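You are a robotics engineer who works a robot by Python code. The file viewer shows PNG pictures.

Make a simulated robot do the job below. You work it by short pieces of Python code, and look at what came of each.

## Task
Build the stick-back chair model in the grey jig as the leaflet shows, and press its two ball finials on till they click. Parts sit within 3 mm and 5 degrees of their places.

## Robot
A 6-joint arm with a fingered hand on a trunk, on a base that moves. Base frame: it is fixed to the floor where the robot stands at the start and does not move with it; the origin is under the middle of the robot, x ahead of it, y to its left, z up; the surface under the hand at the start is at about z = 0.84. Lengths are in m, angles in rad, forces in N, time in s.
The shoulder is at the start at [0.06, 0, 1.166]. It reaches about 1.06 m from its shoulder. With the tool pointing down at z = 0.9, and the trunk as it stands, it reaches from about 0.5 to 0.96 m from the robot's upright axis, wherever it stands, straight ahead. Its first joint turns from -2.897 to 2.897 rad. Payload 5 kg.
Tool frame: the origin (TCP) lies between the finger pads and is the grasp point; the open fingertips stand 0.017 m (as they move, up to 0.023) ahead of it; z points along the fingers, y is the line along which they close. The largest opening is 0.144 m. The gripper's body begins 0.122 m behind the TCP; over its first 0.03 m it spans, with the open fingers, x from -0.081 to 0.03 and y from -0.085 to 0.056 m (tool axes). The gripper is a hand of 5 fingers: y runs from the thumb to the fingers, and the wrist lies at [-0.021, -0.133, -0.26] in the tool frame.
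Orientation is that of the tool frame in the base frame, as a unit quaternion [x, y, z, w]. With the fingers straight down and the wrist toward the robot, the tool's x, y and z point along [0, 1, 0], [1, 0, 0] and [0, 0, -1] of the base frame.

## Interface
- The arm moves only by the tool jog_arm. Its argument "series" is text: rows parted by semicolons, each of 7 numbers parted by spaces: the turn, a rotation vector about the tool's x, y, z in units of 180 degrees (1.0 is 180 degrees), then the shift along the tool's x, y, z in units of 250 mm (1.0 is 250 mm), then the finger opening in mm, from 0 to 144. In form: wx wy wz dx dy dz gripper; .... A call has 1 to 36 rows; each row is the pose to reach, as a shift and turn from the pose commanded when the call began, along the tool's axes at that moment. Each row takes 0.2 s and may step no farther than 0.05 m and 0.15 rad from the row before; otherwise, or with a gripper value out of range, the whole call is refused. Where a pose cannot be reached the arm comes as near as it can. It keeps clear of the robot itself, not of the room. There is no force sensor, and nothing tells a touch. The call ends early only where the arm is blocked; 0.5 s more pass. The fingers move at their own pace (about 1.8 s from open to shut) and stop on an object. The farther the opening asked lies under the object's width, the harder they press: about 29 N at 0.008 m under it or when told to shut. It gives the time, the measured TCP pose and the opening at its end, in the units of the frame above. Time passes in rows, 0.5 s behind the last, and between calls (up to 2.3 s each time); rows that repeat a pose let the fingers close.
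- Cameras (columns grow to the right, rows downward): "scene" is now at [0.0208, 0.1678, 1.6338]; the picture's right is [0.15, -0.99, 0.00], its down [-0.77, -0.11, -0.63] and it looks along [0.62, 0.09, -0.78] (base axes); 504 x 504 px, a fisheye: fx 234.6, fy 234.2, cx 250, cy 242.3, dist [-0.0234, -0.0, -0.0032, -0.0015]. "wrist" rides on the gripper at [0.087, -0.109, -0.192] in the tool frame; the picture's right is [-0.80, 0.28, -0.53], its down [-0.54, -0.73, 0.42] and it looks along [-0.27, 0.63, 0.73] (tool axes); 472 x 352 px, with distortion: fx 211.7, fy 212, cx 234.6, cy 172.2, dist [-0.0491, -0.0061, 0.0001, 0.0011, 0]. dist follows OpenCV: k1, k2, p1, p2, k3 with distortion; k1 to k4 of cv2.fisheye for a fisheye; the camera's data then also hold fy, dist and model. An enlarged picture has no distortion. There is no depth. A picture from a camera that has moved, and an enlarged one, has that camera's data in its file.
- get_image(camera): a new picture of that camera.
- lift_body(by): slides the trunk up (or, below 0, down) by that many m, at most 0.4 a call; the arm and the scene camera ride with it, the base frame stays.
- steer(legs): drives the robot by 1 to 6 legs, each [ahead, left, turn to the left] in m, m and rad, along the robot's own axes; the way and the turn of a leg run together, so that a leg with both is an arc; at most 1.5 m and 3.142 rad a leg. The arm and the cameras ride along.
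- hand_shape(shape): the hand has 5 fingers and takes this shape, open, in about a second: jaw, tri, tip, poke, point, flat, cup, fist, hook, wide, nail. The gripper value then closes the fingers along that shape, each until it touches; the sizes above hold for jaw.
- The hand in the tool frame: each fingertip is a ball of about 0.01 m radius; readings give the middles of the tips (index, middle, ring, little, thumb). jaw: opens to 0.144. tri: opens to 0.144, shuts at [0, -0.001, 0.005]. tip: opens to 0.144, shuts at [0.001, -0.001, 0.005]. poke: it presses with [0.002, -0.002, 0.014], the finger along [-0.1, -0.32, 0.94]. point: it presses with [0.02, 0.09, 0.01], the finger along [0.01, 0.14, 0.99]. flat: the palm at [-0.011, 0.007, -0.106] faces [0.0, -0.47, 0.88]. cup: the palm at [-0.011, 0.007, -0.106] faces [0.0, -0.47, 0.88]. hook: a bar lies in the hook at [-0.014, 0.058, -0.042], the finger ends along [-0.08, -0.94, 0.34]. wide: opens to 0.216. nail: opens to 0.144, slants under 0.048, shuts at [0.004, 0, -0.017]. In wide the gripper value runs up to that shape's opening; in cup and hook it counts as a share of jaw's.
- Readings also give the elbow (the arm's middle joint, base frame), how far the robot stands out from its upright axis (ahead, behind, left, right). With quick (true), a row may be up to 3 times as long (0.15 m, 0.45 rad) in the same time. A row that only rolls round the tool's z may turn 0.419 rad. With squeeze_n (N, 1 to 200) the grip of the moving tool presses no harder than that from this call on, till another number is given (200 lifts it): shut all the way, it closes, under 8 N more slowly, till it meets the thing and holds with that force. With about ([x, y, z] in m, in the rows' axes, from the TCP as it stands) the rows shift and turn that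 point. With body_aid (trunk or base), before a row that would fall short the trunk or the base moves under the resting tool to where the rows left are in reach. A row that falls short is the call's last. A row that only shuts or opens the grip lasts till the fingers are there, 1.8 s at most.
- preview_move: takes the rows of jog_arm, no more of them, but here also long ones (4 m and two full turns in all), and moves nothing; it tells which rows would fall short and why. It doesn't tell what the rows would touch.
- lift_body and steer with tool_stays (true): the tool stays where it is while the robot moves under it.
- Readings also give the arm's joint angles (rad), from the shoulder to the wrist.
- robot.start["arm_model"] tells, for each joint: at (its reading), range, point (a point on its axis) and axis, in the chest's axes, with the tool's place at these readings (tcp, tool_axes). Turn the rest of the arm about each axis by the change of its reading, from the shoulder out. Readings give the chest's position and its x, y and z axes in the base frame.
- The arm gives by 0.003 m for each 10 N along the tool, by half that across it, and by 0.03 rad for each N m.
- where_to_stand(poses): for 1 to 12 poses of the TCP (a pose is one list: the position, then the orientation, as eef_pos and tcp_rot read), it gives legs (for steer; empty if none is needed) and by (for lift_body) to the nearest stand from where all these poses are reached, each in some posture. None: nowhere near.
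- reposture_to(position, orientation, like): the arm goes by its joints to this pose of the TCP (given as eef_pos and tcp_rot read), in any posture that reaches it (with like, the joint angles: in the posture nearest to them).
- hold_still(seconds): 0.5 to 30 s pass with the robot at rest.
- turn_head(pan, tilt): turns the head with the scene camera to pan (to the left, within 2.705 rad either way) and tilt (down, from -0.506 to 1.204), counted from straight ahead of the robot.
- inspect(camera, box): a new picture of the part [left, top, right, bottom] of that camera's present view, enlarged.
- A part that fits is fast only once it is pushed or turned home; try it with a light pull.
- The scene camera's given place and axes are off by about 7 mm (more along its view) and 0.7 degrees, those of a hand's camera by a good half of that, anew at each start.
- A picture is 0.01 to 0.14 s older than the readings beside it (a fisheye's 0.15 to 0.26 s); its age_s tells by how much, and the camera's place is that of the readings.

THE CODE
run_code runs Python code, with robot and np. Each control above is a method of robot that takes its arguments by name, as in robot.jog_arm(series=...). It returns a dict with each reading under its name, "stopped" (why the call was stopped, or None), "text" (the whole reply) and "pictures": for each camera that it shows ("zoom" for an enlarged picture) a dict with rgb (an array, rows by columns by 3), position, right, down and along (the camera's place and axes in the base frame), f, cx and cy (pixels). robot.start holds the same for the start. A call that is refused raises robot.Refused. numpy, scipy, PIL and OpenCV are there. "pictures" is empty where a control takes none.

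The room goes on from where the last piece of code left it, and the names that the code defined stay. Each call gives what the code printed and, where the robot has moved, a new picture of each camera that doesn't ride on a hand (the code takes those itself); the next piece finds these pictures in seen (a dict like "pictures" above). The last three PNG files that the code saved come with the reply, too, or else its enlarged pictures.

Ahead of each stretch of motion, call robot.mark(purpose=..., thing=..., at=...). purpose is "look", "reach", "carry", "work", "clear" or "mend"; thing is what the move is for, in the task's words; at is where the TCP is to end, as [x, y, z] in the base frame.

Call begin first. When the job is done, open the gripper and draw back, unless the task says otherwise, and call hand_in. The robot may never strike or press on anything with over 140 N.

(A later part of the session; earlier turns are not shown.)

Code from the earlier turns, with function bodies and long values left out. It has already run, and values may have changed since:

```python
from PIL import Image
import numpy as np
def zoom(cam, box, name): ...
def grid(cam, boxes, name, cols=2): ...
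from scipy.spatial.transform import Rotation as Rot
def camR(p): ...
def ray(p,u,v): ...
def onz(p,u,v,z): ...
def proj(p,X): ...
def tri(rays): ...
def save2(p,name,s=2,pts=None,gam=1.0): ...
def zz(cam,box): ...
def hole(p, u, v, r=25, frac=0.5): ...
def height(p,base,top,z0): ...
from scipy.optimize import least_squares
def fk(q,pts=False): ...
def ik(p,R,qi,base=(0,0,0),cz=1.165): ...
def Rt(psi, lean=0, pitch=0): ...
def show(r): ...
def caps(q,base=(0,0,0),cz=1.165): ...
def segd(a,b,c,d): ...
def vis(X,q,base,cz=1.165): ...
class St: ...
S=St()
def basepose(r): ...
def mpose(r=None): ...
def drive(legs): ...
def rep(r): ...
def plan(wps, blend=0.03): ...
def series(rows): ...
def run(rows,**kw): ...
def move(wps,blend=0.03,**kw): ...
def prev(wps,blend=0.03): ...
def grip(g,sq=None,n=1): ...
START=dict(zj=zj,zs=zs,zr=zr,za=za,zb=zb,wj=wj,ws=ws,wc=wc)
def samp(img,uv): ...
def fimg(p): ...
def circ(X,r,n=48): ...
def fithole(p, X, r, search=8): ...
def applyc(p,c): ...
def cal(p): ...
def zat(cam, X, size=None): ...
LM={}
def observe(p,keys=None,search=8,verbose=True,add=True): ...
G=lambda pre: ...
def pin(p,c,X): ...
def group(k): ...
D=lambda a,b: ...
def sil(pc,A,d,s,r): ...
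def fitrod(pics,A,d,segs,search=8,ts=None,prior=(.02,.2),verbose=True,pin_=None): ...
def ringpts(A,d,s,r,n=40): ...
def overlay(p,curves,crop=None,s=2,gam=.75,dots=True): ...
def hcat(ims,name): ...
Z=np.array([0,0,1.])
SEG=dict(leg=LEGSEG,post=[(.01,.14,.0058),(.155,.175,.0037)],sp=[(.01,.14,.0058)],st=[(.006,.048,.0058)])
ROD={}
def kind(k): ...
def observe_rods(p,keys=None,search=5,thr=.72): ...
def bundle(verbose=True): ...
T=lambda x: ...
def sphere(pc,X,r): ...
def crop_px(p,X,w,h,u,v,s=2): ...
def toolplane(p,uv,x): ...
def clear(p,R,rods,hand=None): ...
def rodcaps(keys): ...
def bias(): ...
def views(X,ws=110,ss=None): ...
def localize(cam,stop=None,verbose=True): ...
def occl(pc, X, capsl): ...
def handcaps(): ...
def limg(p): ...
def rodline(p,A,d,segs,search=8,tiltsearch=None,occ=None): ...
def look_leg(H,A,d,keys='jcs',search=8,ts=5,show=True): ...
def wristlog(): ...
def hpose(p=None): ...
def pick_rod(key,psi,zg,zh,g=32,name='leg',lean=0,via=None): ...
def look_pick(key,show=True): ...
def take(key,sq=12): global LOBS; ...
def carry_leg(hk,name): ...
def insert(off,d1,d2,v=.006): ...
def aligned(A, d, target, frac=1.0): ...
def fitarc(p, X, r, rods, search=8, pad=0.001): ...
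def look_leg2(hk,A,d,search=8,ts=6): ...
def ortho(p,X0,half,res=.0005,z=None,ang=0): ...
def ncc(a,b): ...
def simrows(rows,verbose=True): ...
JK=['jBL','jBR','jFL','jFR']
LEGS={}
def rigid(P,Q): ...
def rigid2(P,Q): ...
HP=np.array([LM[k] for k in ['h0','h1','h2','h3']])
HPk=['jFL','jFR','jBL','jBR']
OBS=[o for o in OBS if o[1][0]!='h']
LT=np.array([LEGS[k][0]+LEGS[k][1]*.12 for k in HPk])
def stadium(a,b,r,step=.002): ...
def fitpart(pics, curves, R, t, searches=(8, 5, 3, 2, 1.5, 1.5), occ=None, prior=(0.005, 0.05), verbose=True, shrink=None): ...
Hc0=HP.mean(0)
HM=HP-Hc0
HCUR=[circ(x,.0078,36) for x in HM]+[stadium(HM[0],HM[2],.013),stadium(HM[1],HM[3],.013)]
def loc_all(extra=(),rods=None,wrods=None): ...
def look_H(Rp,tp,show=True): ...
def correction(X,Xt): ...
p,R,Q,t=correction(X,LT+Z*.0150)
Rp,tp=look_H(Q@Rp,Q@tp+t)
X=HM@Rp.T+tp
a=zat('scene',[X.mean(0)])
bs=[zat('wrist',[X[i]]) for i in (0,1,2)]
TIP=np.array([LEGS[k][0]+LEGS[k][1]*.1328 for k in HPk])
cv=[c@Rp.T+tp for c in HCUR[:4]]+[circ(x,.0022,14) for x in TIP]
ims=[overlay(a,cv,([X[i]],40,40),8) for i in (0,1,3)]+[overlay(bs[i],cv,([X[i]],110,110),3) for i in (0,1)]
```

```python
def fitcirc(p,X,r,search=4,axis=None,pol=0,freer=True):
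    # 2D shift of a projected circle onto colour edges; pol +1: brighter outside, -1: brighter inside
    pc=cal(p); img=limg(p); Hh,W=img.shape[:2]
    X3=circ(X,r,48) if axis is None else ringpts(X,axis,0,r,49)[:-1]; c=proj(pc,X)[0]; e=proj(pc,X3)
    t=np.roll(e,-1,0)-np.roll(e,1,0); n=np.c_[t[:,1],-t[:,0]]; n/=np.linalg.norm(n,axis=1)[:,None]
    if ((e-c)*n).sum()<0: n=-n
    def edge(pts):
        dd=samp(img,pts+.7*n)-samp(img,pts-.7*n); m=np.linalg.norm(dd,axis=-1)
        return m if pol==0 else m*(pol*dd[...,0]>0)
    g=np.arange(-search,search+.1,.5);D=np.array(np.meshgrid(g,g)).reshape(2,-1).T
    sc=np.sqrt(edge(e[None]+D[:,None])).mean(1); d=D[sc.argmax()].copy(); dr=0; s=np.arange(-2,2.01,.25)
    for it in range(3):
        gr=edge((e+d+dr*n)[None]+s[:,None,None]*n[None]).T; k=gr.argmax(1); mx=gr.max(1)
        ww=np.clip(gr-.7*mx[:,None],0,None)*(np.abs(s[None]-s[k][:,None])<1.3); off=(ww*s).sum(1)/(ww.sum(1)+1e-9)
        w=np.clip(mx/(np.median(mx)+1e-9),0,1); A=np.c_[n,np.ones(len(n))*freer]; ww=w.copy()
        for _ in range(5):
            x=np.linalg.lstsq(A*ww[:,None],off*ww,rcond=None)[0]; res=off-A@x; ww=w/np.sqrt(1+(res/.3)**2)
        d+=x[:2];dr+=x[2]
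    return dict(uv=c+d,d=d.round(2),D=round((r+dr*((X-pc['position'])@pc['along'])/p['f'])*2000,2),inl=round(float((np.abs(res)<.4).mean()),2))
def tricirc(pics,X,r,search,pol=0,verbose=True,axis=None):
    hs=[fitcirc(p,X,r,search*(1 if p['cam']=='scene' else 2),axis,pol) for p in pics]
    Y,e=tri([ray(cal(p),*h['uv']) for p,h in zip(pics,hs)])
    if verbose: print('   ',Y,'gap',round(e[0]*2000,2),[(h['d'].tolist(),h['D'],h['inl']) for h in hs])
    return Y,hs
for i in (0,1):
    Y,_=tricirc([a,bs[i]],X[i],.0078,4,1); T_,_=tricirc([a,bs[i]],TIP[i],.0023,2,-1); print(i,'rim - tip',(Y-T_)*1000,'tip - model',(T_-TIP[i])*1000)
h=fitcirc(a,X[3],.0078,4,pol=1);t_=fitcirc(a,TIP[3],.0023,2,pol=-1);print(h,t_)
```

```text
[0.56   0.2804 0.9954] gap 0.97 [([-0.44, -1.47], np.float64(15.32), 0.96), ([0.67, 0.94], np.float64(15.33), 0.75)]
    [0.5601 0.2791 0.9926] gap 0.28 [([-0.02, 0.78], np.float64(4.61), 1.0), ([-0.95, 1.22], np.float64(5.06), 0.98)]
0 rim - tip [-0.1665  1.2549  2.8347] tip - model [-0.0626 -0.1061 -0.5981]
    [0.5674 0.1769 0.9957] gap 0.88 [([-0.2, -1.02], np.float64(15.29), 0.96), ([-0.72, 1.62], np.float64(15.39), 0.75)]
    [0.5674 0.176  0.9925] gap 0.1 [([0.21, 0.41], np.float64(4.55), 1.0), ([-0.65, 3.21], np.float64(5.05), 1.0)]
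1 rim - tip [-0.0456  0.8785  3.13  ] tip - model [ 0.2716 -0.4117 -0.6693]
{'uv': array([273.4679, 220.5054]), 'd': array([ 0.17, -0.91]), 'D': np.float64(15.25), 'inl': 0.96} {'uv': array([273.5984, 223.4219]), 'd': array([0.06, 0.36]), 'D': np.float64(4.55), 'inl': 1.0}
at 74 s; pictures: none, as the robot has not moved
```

```python
dl=np.array([.0002,-.0009,0])
move([dict(p=S.p+dl-Z*.0015,v=.002,b=0),dict(p=S.p+dl-Z*.012,v=.003)])
tp=tp+dl-Z*.0115; X=HM@Rp.T+tp
a=zat('scene',[X.mean(0)]); b=zat('wrist',[X[:2].mean(0)-Z*.02],170)
loc_all((a,b),['jl2','jl3','jl0','jl1'])
cv=[c@Rp.T+tp for c in HCUR[:4]]+[circ(x,.0022,14) for x in TIP]
hcat([overlay(a,cv,([X.mean(0)],240,200),3),overlay(b,cv,None,2)],'o.png')
```

```text
t 75.3 pos [0.6038 0.2335 0.9938] err mm [ 1.2  1.5 -1.6] rot err [-0.0017  0.0029  0.0022] w 0.1171 stop None
  tips [0.0079, 0.0646, 0.0064] [-0.0001, -0.0714, 0.0051] q [0.412, 0.609, 0.0, 1.506, 0.152, 1.607, -2.674] chest [0.0003, 0.3318, 1.1641]
scene 75.3 jl2(1.6,1.6;-0.2) jl3(1.3,1.7;-0.1)
wrist 75.3 jl2(2.9,3.9;-0.1)
 loc scene 17 2 [ 0.0014  0.0002 -0.0001 -0.0004 -0.0004 -0.0004] rms 0.08 max 0.24
 loc wrist 4 1 [ 0.001   0.0009  0.0007 -0.0006  0.0012  0.0008] rms 0.06 max 0.12
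at 75 s; pictures: scene, o.png
```

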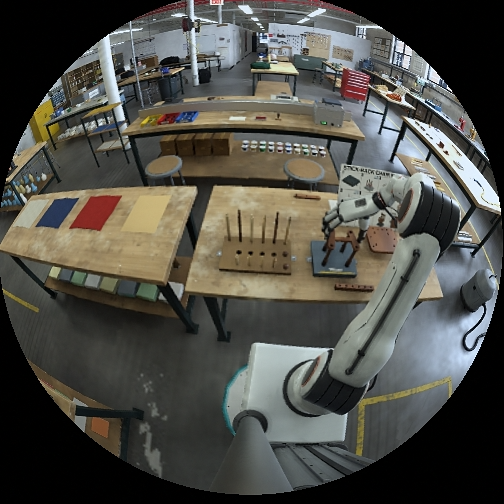

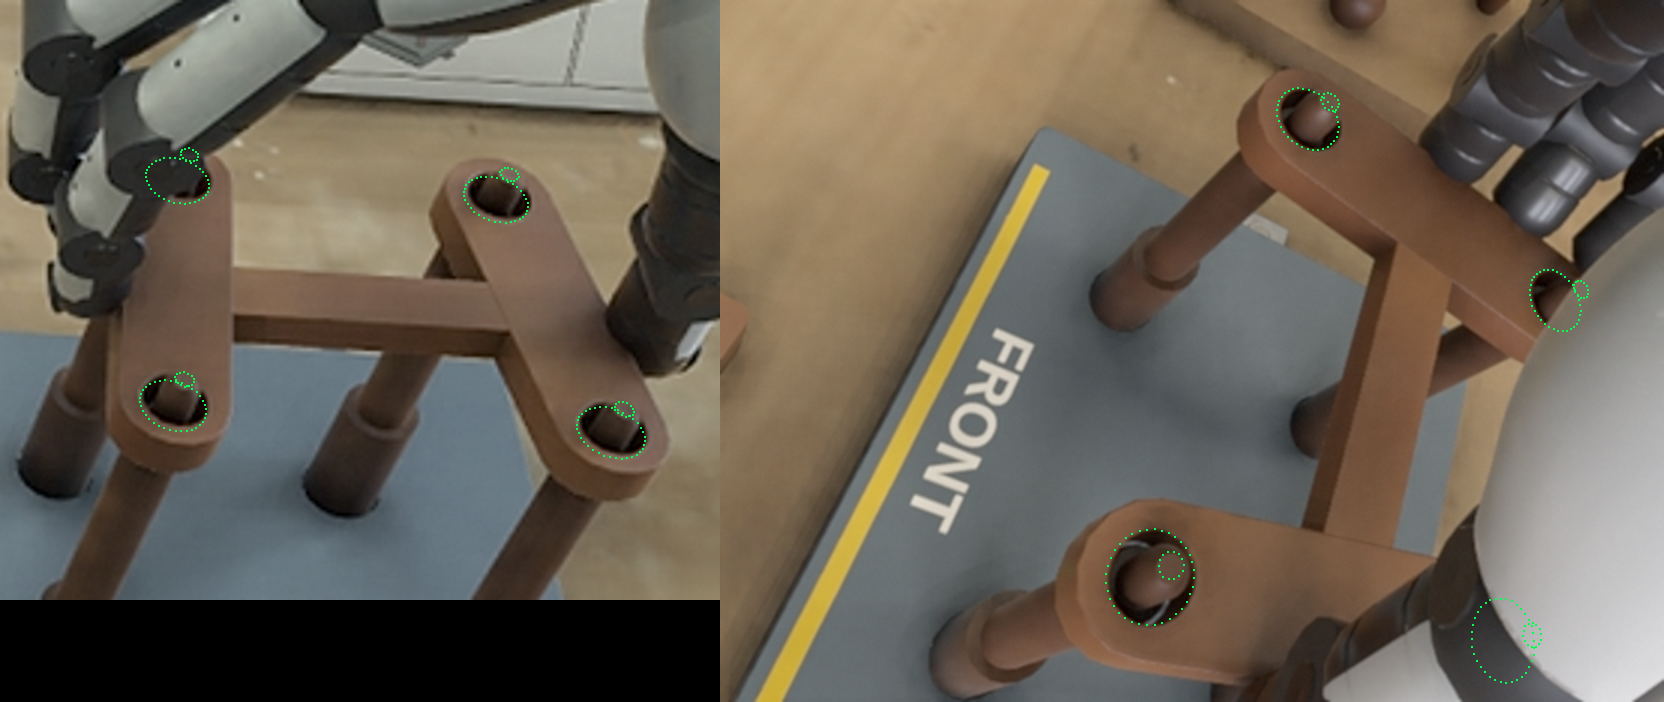

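```python
move([dict(p=S.p-Z*.064,v=.012)])
tp=tp-Z*.064; X=HM@Rp.T+tp
a=zat('scene',[X.mean(0)+Z*.03]); b=zat('wrist',[X[:2].mean(0)+Z*.03],230)
cv=[c@Rp.T+tp for c in HCUR[:4]]+[circ(x,.0022,14) for x in TIP]
hcat([overlay(a,cv,([X.mean(0)+Z*.03],280,260),3),overlay(b,cv,None,2)],'o.png')
```

```text
t 76.8 pos [0.6029 0.2334 0.9311] err mm [ 0.3  1.4 -0.3] rot err [-0.0017  0.0029  0.0022] w 0.1171 stop None
  tips [0.0079, 0.0646, 0.0064] [-0.0001, -0.0714, 0.0051] q [0.412, 0.7, 0.0, 1.531, 0.216, 1.491, -2.7] chest [0.0004, 0.3317, 1.1641]
at 77 s; pictures: scene, o.png
```

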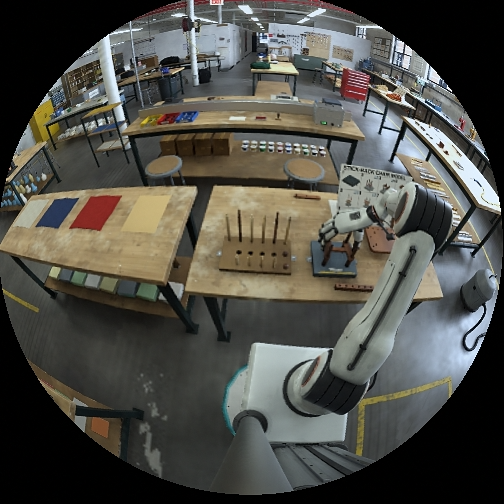

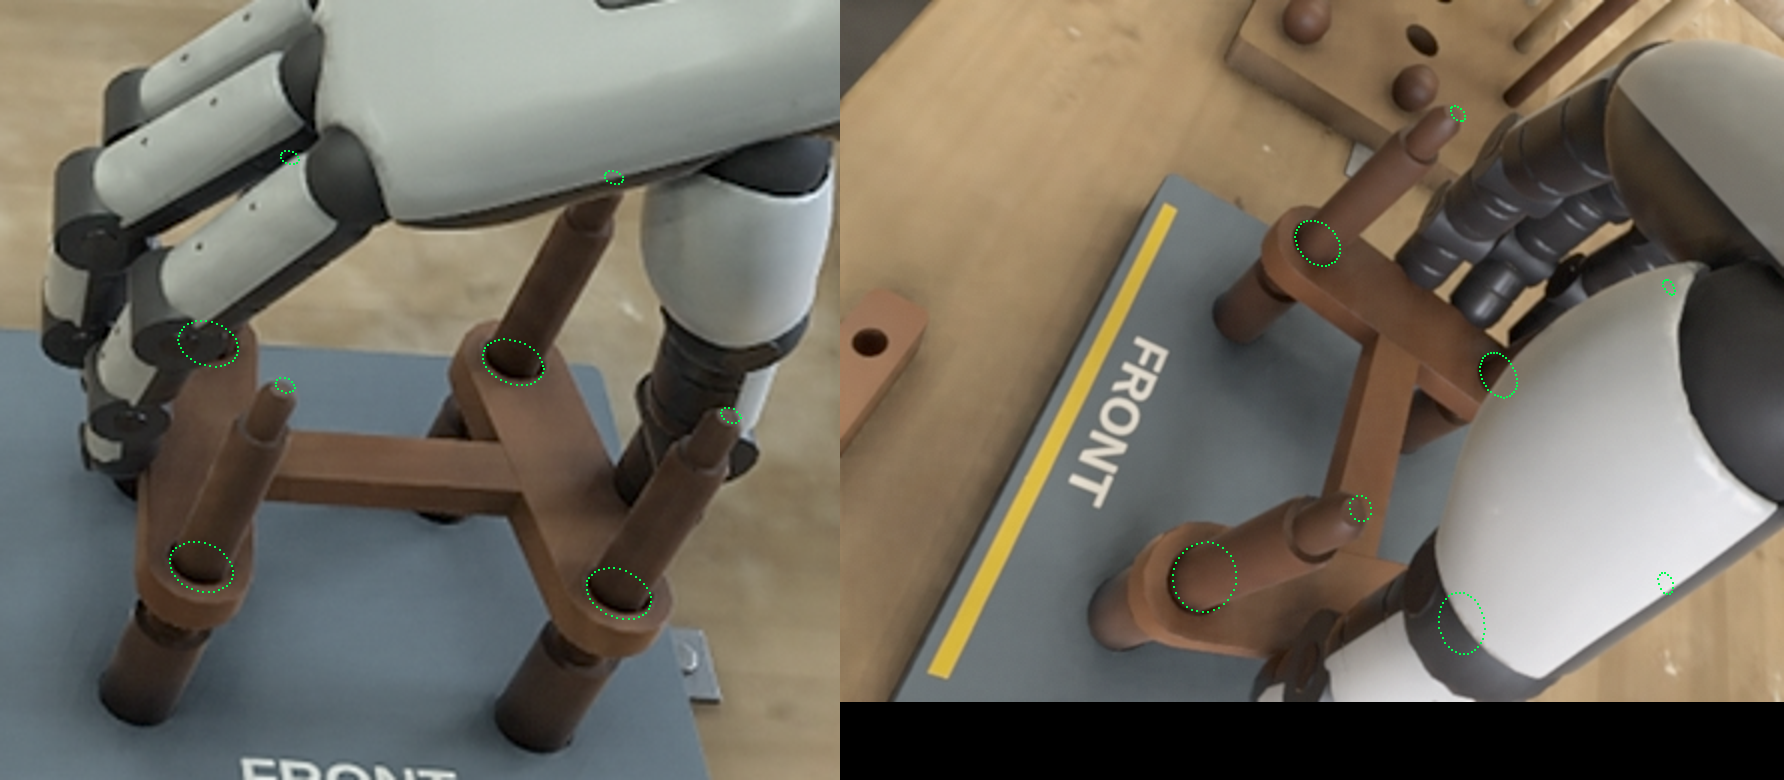

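```python
move([dict(p=S.p-Z*.0095,v=.004)])
robot.mark(purpose='clear',thing='stretcher',at=list(S.p+Z*.13))
grip(136)
move([dict(p=S.p+Z*.06,v=.02,b=0),dict(p=S.p+Z*.125,v=.04)])
tp=tp-Z*.0095; X=HM@Rp.T+tp
a=zat('scene',[X.mean(0)+Z*.03]); b=zat('wrist',[X.mean(0)+Z*.03],170)
loc_all((a,b),[])
Rp2,tp2=fitpart([a,b],HCUR,Rp,tp); print(HM@Rp2.T+tp2-LT*[1,1,0])
cv=[c@Rp2.T+tp2 for c in HCUR]+[circ(x,.0022,14) for x in TIP]
hcat([overlay(a,cv,([X.mean(0)+Z*.03],280,260),3),overlay(b,cv,None,2)],'o.png')
SK=[f's{i}' for i in range(14)]; SP=np.array([LM[k] for k in SK]); Sc=SP[[0,5,12,13]].mean(0)
sang=np.degrees(np.arctan2(*(SP[0]-SP[5])[[1,0]]))-90; print(Sc,sang)
hcat([Image.fromarray(ortho(p,Sc,.1,.0003,ang=sang)) for p in (START['zs'],)],'o2.png')
```

```text
t 77.7 pos [0.603  0.2336 0.9209] err mm [ 0.4  1.6 -1. ] rot err [-0.0017  0.0029  0.0022] w 0.1171 stop None
  tips [0.0079, 0.0646, 0.0064] [-0.0001, -0.0714, 0.0051] q [0.412, 0.714, 0.0, 1.532, 0.229, 1.471, -2.704] chest [0.0004, 0.3317, 1.1641]
t 79.2 pos [0.6023 0.2339 0.9219] err mm [-0.3  1.9  0. ] rot err [-0.0017  0.0029  0.0022] w 0.1361 stop None
  tips [0.0086, 0.0783, 0.0062] [-0.0002, -0.0801, 0.0046] q [0.412, 0.712, 0.0, 1.534, 0.229, 1.471, -2.704] chest [0.0003, 0.3317, 1.1641]
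t 81.0 pos [0.6023 0.2326 1.0472] err mm [-0.3  0.6  0.3] rot err [-0.0017  0.0009  0.0022] w 0.1346 stop None
  tips [0.0086, 0.0783, 0.0062] [-0.0002, -0.079, 0.0031] q [0.414, 0.55, 0.0, 1.466, 0.096, 1.712, -2.663] chest [0.0002, 0.3318, 1.1641]
scene 81.0 jl0(2.0,1.7;-0.2) jl1(2.0,1.9;-0.3) jl3(1.8,2.2;-0.3)
wrist 81.0 jl0(1.5,2.2;-0.2)
 loc scene 21 3 [ 0.0011  0.0008  0.0002  0.0002  0.0003 -0.0003] rms 0.15 max 0.48
 loc wrist 6 1 [ 0.0007  0.0006  0.0009 -0.0006  0.0019  0.0008] rms 0.06 max 0.1
part inliers [('s', 376, 0.76), ('w', 352, 0.6)]
[[-0.0007  0.0001  0.9077]
 [-0.0004 -0.0004  0.9079]
 [-0.0005  0.      0.9079]
 [-0.0006 -0.0003  0.908 ]]
[ 0.7364 -0.0293  0.8788] 4.2340720568831784
at 81 s; pictures: scene, o.png, o2.png
```

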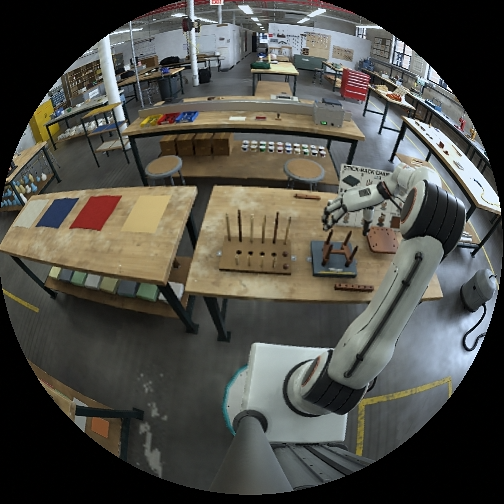

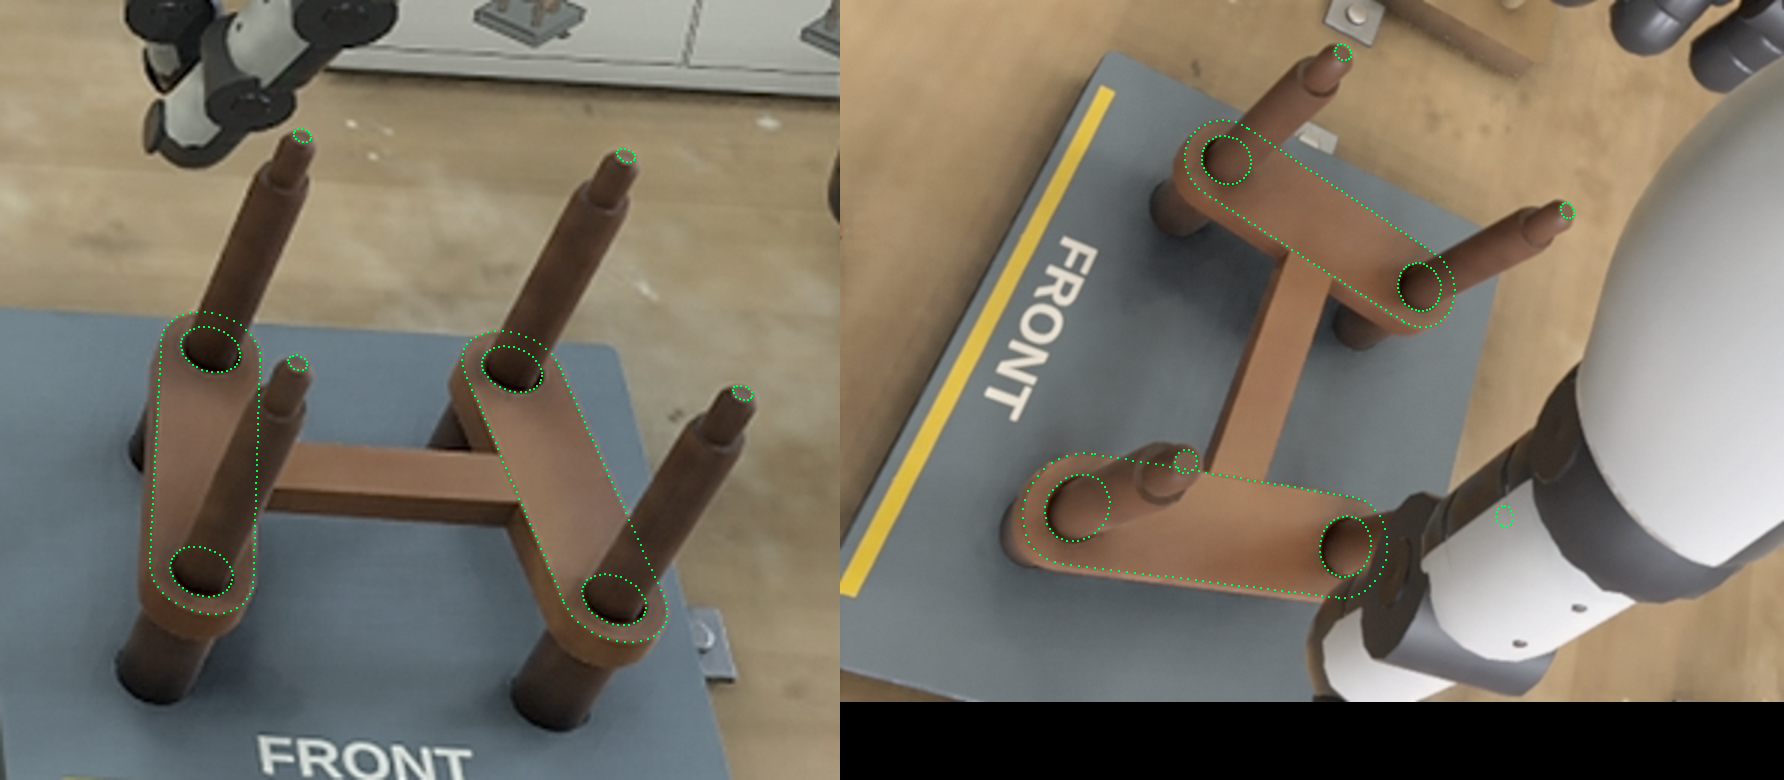

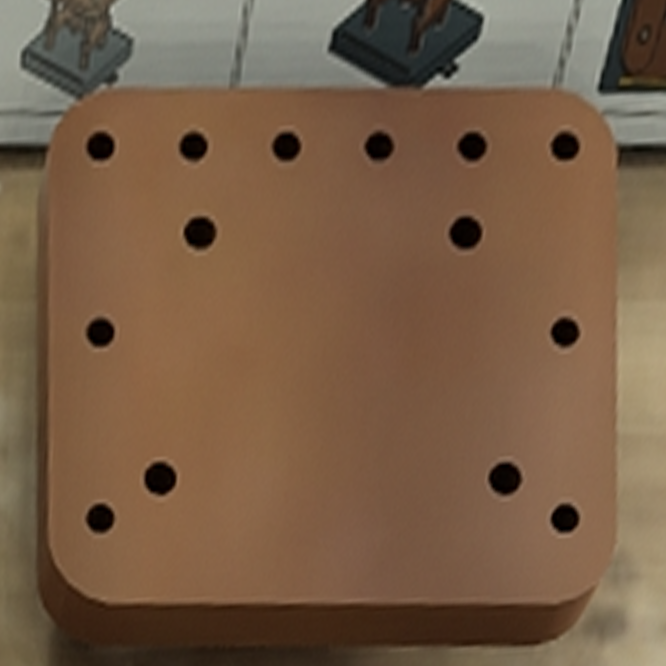

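```python
a=zat('scene',[TIP.mean(0)]); bs=[zat('wrist',[TIP[i]]) for i in range(3)]
TIP2=TIP.copy()
for i in range(3): TIP2[i],_=tricirc([a,bs[i]],TIP[i],.0023,2,-1)
h=fitcirc(a,TIP[3],.0023,2); TIP2[3]=onz(cal(a),*h['uv'],TIP2[:3,2].mean()); print((TIP2-TIP)*1000)
REF_A=zat('scene',[np.mean(G('j'),0)])
Rs0=Rot.from_euler('z',sang,degrees=True).as_matrix(); SM=(SP-Sc)@Rs0; print(SM*1000)
Scen=Sc+Rs0@[-.0039,0,0]; RS=Rt(sang)
tgtS=np.r_[Scen[:2],.882]+RS@np.array([.004,.002,0])
robot.mark(purpose='reach',thing='seat',at=list(tgtS))
r=robot.hand_shape(shape='wide'); S.last=r; S.g=216.; rep(r); print(r['fingertips'])
wp=[dict(p=[.66,.10,1.06],R=Rt(45),g=195,b=.06),dict(p=tgtS+[0,0,.11],R=RS,g=180,b=.04),dict(p=tgtS+[0,0,.032],v=.03)]
simrows(plan(wp))
r=move(wp); print(r['fingertips'])
a=zat('scene',[Sc]); b=zat('wrist',[Sc],220)
loc_all((a,b),[]); ph,Rh=hpose(); print('hand',ph,'cmd',S.p,Rot.from_matrix(Rh@S.R.T).as_rotvec())
hcat([overlay(a,[],None,1),overlay(b,[],None,2)],'o.png')
```

```text
[0.5604 0.2791 0.9912] gap 0.41 [([-0.57, 1.79], np.float64(3.29), 0.94), ([-1.87, 3.7], np.float64(5.07), 0.29)]
    [0.5675 0.1762 0.9915] gap 0.42 [([-0.44, 1.42], np.float64(3.36), 0.88), ([-0.81, 2.48], np.float64(4.9), 0.73)]
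    [0.6371 0.2744 0.991 ] gap 3.36 [([-3.86, -2.89], np.float64(4.13), 0.5), ([-1.7, 2.52], np.float64(4.69), 0.19)]
[[ 0.2312 -0.1114 -2.0475]
 [ 0.3067 -0.2616 -1.7133]
 [ 2.6237  1.653  -2.2982]
 [ 1.1801 -0.9338 -2.0589]]
[[ 55.8136  69.7256   0.0255]
 [ 55.8713  41.7827  -0.0006]
 [ 55.7771  13.9221   0.0262]
 [ 55.8226 -13.8841   0.0325]
 [ 55.8079 -41.8098   0.0467]
 [ 55.8136 -69.7801  -0.0088]
 [ 29.9097  39.8914   0.0204]
 [ 29.9232 -39.8618   0.0152]
 [  0.0217  69.7208  -0.0346]
 [ -0.0179 -69.7216  -0.0286]
 [-43.8037  51.8025  -0.0275]
 [-43.9272 -51.7343  -0.0016]
 [-55.7406  69.7369  -0.0115]
 [-55.8865 -69.6824  -0.0052]]
t 81.9 pos [0.6023 0.2326 1.0471] err mm [-0.3  0.6  0.2] rot err [0.0003 0.0028 0.0022] w 0.2136 stop None
  tips [0.0077, 0.1148, -0.0218] [-0.0001, -0.1199, -0.0231] q [0.414, 0.552, 0.0, 1.464, 0.096, 1.714, -2.663] chest [0.0002, 0.3318, 1.1641]
[[0.0077, 0.1148, -0.0218], [-0.0161, 0.1157, -0.0217], [-0.0391, 0.1172, -0.0275], [-0.0645, 0.1104, -0.0532], [-0.0001, -0.1199, -0.0231]]
rows 16 max joint step 0.15 max err 0.0 end [ 0.63  0.89  0.    1.24  0.54  0.72 -1.4 ] min|j6| 0.72 j4 1.23 1.46 j7 -2.63 -1.32
t 86.1 pos [ 0.7327 -0.0253  0.9146] err mm [-1.5  0.1  0.6] rot err [-0.0029  0.0027  0.0011] w 0.1801 stop None
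  tips [0.0079, 0.1, -0.0078] [0.0, -0.0997, -0.0081] q [0.628, 0.881, 0.0, 1.246, 0.536, 0.716, -1.395] chest [0.0005, 0.332, 1.1656]
[[0.0079, 0.1, -0.0078], [-0.0156, 0.1003, -0.0059], [-0.0387, 0.0998, -0.0121], [-0.06, 0.093, -0.0365], [0.0, -0.0997, -0.0081]]
scene 86.1 jl1(1.4,1.4;-0.4) jl3(1.2,1.5;-0.3)
wrist 86.1
 loc scene 26 2 [ 0.0018  0.0004  0.0003 -0.0001 -0.0004 -0.0001] rms 0.07 max 0.14
 loc wrist 10 0 [-0.0011 -0.0006 -0.0002  0.0003 -0.0001 -0.0001] rms 0.04 max 0.07
hand [ 0.7345 -0.0245  0.9136] cmd [ 0.7342 -0.0254  0.914 ] [-0.0023  0.0001 -0.0007]
at 86 s; pictures: scene, o.png
```

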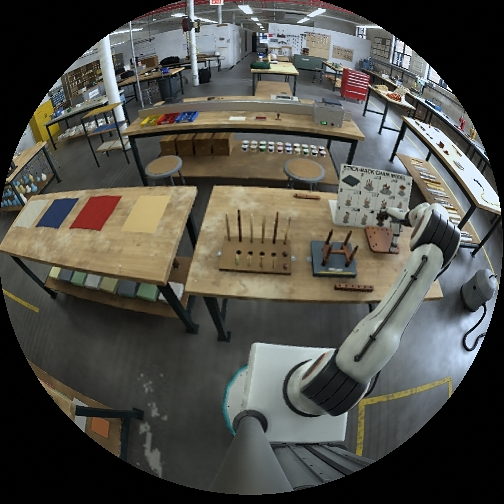

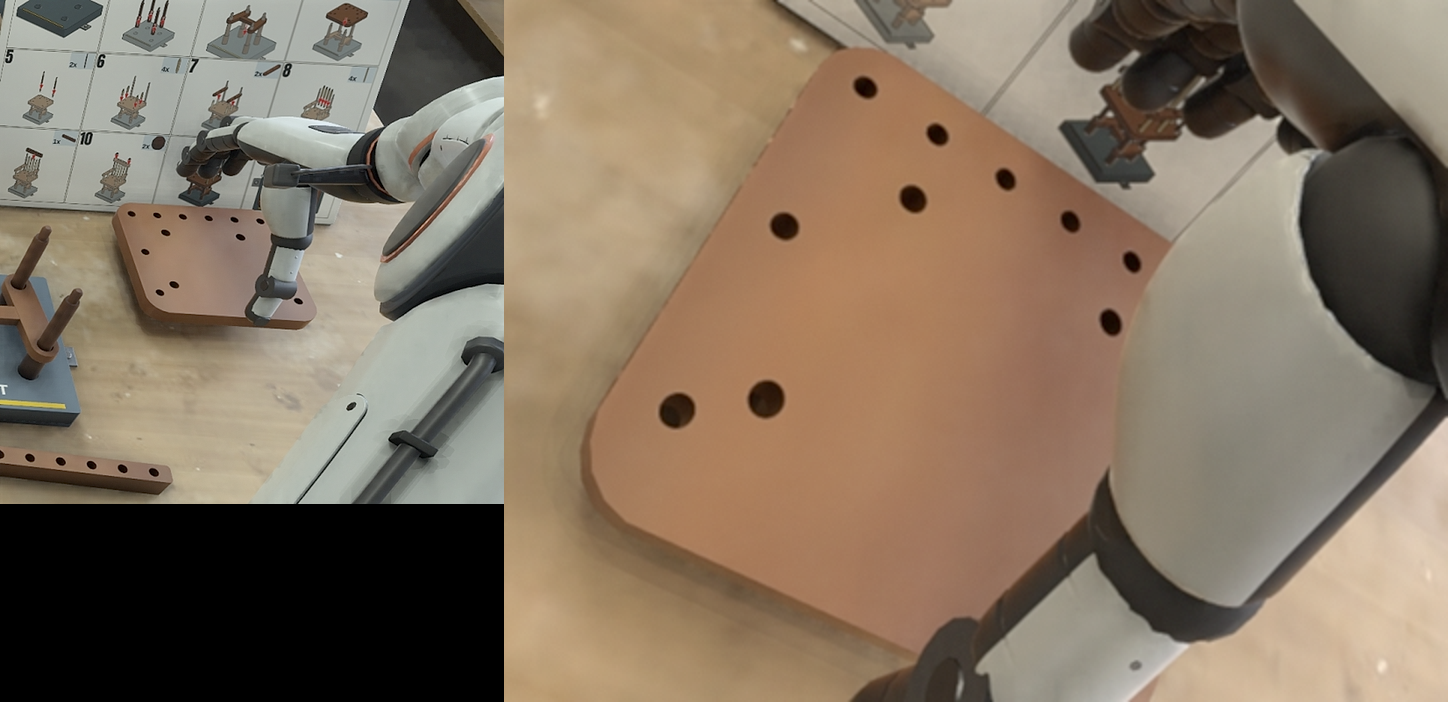

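```python
move([dict(p=tgtS+[-.001,-.001,-.0045],g=174,v=.014)])
b0=zat('wrist',[Sc],260); a0=zat('scene',[Sc])
r=grip(140,sq=26); print(r['fingertips'])
b=zat('wrist',[Sc],260); a=zat('scene',[Sc])
hcat([overlay(b0,[],None,1),overlay(b,[],None,1)],'o2.png')
hcat([overlay(a0,[],([Sc],240,200),3),overlay(a,[],([Sc],240,200),3)],'o.png')
for p in (a0,a): observe(p,SK,search=12,add=False)
```

```text
t 87.4 pos [ 0.7334 -0.0252  0.8762] err mm [ 0.2  1.2 -1.3] rot err [-0.003   0.0055  0.0011] w 0.1734 stop None
  tips [0.0079, 0.0956, -0.0047] [-0.0005, -0.0966, -0.0064] q [0.63, 0.939, 0.0, 1.244, 0.604, 0.668, -1.45] chest [0.0005, 0.332, 1.1656]
t 88.7 pos [ 0.7342 -0.0261  0.8794] err mm [1.  0.3 1.9] rot err [-0.0013 -0.0043 -0.0017] w 0.1476 stop None
  tips [0.0081, 0.0871, 0.0018] [-0.0002, -0.0901, 0.0002] q [0.632, 0.935, 0.0, 1.248, 0.621, 0.67, -1.464] chest [0.0001, 0.3321, 1.1657]
[[0.0081, 0.0871, 0.0018], [-0.0153, 0.0825, 0.0039], [-0.0392, 0.0829, 0.0], [-0.0606, 0.0781, -0.0261], [-0.0002, -0.0901, 0.0002]]
scene 87.4 s0(-1.0,-0.4;8.2) s1(-0.9,-0.3;8.1) s2(-0.9,-0.5;8.3) s3(-0.7,-0.4;8.2) s4(-0.6,-0.4;8.2) s6(-0.9,-0.4;9.4) s8(-1.0,-0.4;8.2) s10(-1.0,-0.3;9.4) s12(13.3,-8.2;9.2) s13(-0.8,-0.5;8.2)
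scene 88.7 s0(-1.0,-0.3;8.2) s1(-0.9,-0.2;8.1) s2(-0.9,-0.0;8.0) s3(-0.6,0.1;8.1) s6(-0.9,-0.3;9.4) s8(-1.1,-0.5;8.2) s10(-1.1,-0.5;9.4) s11(-0.7,-0.3;9.4) s12(13.2,-8.4;9.2) s13(-0.7,-0.3;8.2)
at 89 s; pictures: scene, o2.png, o.png
```

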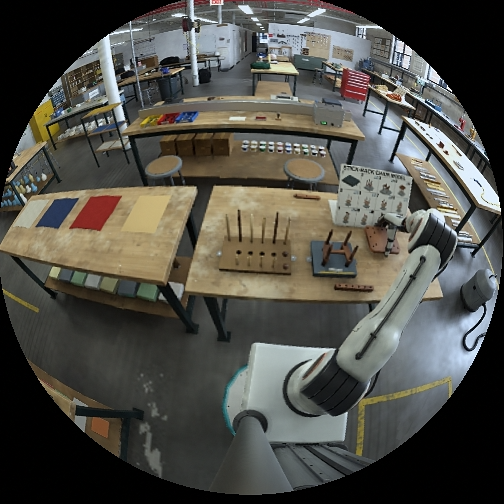

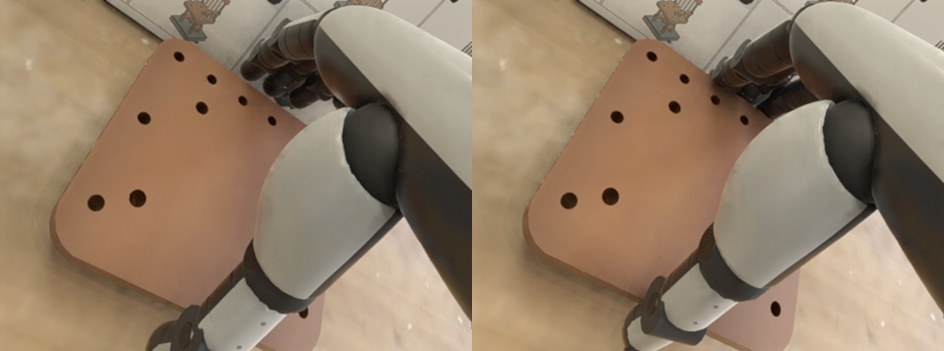

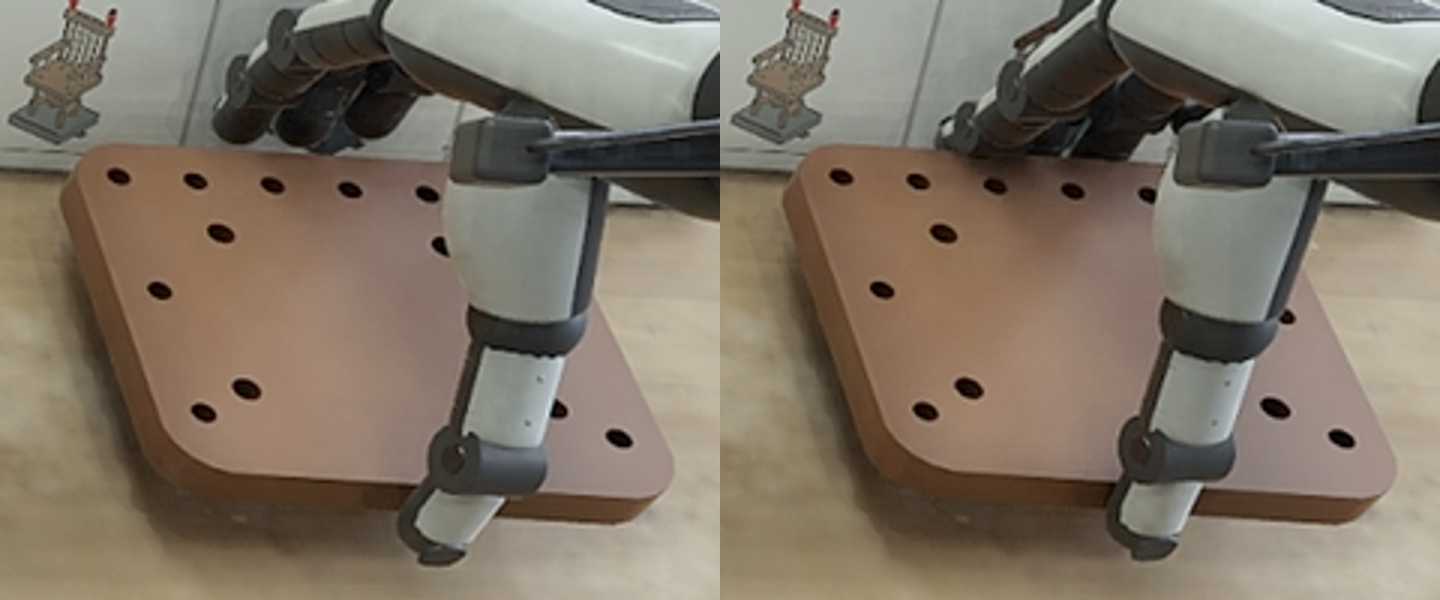

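```python
pm,Rm=mpose(); T=lambda x:pm+Rm@np.array(x)
a=zat('scene',[T([0,.08,-.01])],64); b=zat('wrist',[T([0,.08,-.01])],80); c=zat('wrist',[T([0,-.085,-.0])],110)
hcat([overlay(a,[],([T([0,.08,-.02])],150,150),4,gam=.55),overlay(b,[],None,2,gam=.55)],'o.png')
hcat([overlay(a,[],([T([0,-.08,-.01])],150,150),4,gam=.55),overlay(c,[],None,2,gam=.55)],'o2.png')
```

```text
at 89 s; pictures: o.png, o2.png
```

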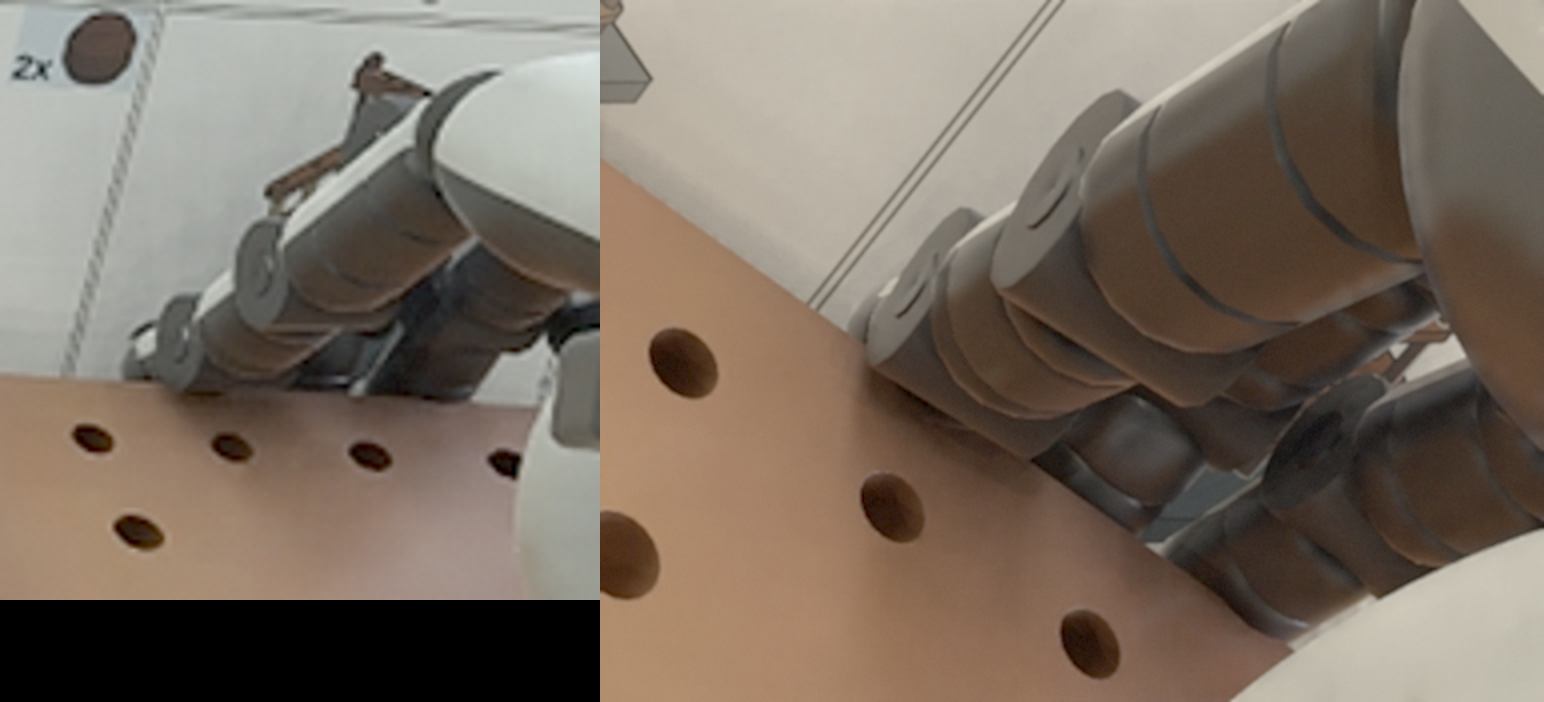

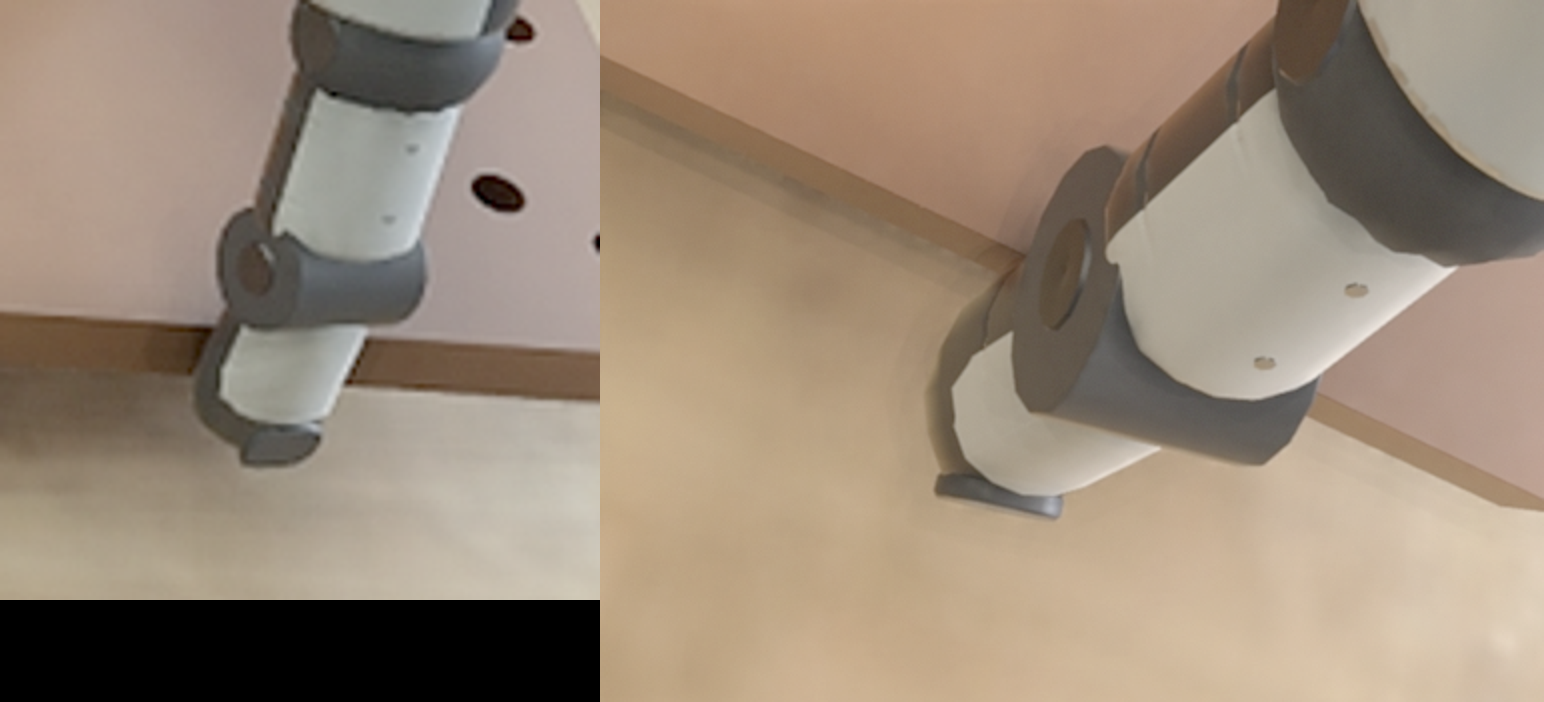

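```python
SIN=(SP-S.p)@S.R
for k in SK: LM.pop(k)
OBS=[o for o in OBS if o[1][0]!='s']
robot.mark(purpose='carry',thing='seat',at=[.611,.235,.995])
r=move([dict(p=S.p+Z*.018,v=.006)]); print(r['fingertips'])
def rrect(x0,x1,y0,y1,r,step=.003):
    out=[]
    cs=[(x1-r,y1-r),(x0+r,y1-r),(x0+r,y0+r),(x1-r,y0+r)]
    for i,c in enumerate(cs):
        t=np.linspace(0,np.pi/2,max(3,int(r*1.57/step)),endpoint=False)+i*np.pi/2; out+=list(np.c_[c[0]+r*np.cos(t),c[1]+r*np.sin(t)])
        d_=np.array([np.cos((i+1)*np.pi/2),np.sin((i+1)*np.pi/2)]); A_=np.array(c)+r*d_;B_=np.array(cs[(i+1)%4])+r*d_; n=max(1,int(np.linalg.norm(B_-A_)/step)); out+=list(A_+(B_-A_)*np.arange(n)[:,None]/n)
    return np.c_[np.array(out),np.zeros(len(out))]
SM[:,2]=0
SR=[.0048 if i in (6,7,10,11) else .00415 for i in range(14)]
SCUR=[circ(x,r_,20) for x,r_ in zip(SM,SR)]+[rrect(-.0812,.0734,-.0854,.0854,.022)]
def fitholes(pics,M,RAD,R,t,search=8,prior=(.01,.1),idx=None,verbose=True,flat=None):
    # rigid pose from dark holes
    for it in range(2):
        X=M@R.T+t; ob=[]
        for p in pics:
            pc=cal(p); oc=occl(pc,X,handcaps()) if p['stop']==S.last['time'] else np.zeros(len(X),bool)
            for i in (idx or range(len(M))):
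                h=fithole(pc,X[i],RAD[i],(search if p['cam']=='scene' else 2*search) if it==0 else 3)
                if h and h['q']>.17 and h['rms']<.45 and abs(h['dr'])<.0006: ob.append((pc,i,h['uv']))
        c=X.mean(0)
        def f(x,raw=False):
            Y=(X-c)@Rot.from_rotvec(x[3:]).as_matrix().T+c+x[:3]; o=np.concatenate([proj(pc,Y[i])[0]-uv for pc,i,uv in ob])
            if raw: return o
            o=o/.25; return np.r_[np.sign(o)*np.sqrt(2*np.log1p(o**2/2)),x/np.r_[[prior[0]]*3,[prior[1]]*3]]
        x=least_squares(lambda x:np.r_[f(x,True)/.5,x/np.r_[[prior[0]]*3,[prior[1]]*3]],np.zeros(6),x_scale=.001,loss='soft_l1').x
        x=least_squares(f,x,x_scale=.001).x; Q=Rot.from_rotvec(x[3:]).as_matrix(); R=Q@R; t=Q@(t-c)+c+x[:3]
    if verbose: print('holes used',[(pc['cam'][0],i) for pc,i,uv in ob],'rms',np.sqrt(np.mean(f(x,True)**2)).round(2),'rot deg',np.degrees(Rot.from_matrix(R).as_rotvec()).round(2),'t',t)
    return R,t
X=S.p+SIN@S.R.T; Rp,tp=rigid(SM,X); print('expected',tp)
a=zat('scene',[tp]); b=zat('wrist',[X[[0,12,3]].mean(0)],200); loc_all((a,b),[])
Rp,tp=fitholes([a,b],SM,SR,Rp,tp,6)
cv=[c@Rp.T+tp for c in SCUR]
hcat([overlay(a,cv,([tp],240,200),3),overlay(b,cv,None,2)],'o.png')
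```

```text
t 89.9 pos [ 0.7338 -0.0264  0.8946] err mm [ 0.6  0.  -0.9] rot err [-0.0044  0.0041  0.0011] w 0.1498 stop None
  tips [0.0077, 0.0863, 0.0026] [-0.0003, -0.0883, 0.0008] q [0.63, 0.911, 0.0, 1.244, 0.569, 0.693, -1.424] chest [0.0007, 0.3319, 1.1656]
[[0.0077, 0.0863, 0.0026], [-0.0156, 0.0848, 0.0039], [-0.039, 0.0837, 0.0001], [-0.0606, 0.0781, -0.0261], [-0.0003, -0.0883, 0.0008]]
expected [ 0.7364 -0.0293  0.8968]
scene 89.9 jl1(1.4,1.4;-0.4) jl3(1.4,1.6;-0.4)
wrist 89.9
 loc scene 11 2 [ 0.0008  0.0003  0.0003 -0.0001  0.0005  0.0002] rms 0.07 max 0.17
wrist no landmarks
holes used [('s', 0), ('s', 1), ('s', 2), ('s', 3), ('s', 4), ('s', 6), ('s', 8), ('s', 10), ('s', 11), ('s', 12), ('s', 13), ('w', 0), ('w', 1), ('w', 2), ('w', 3), ('w', 6), ('w', 8), ('w', 10), ('w', 12)] rms 0.56 rot deg [ 1.27 -0.61  3.85] t [ 0.7399 -0.0311  0.8917]
at 90 s; pictures: scene, o.png
```

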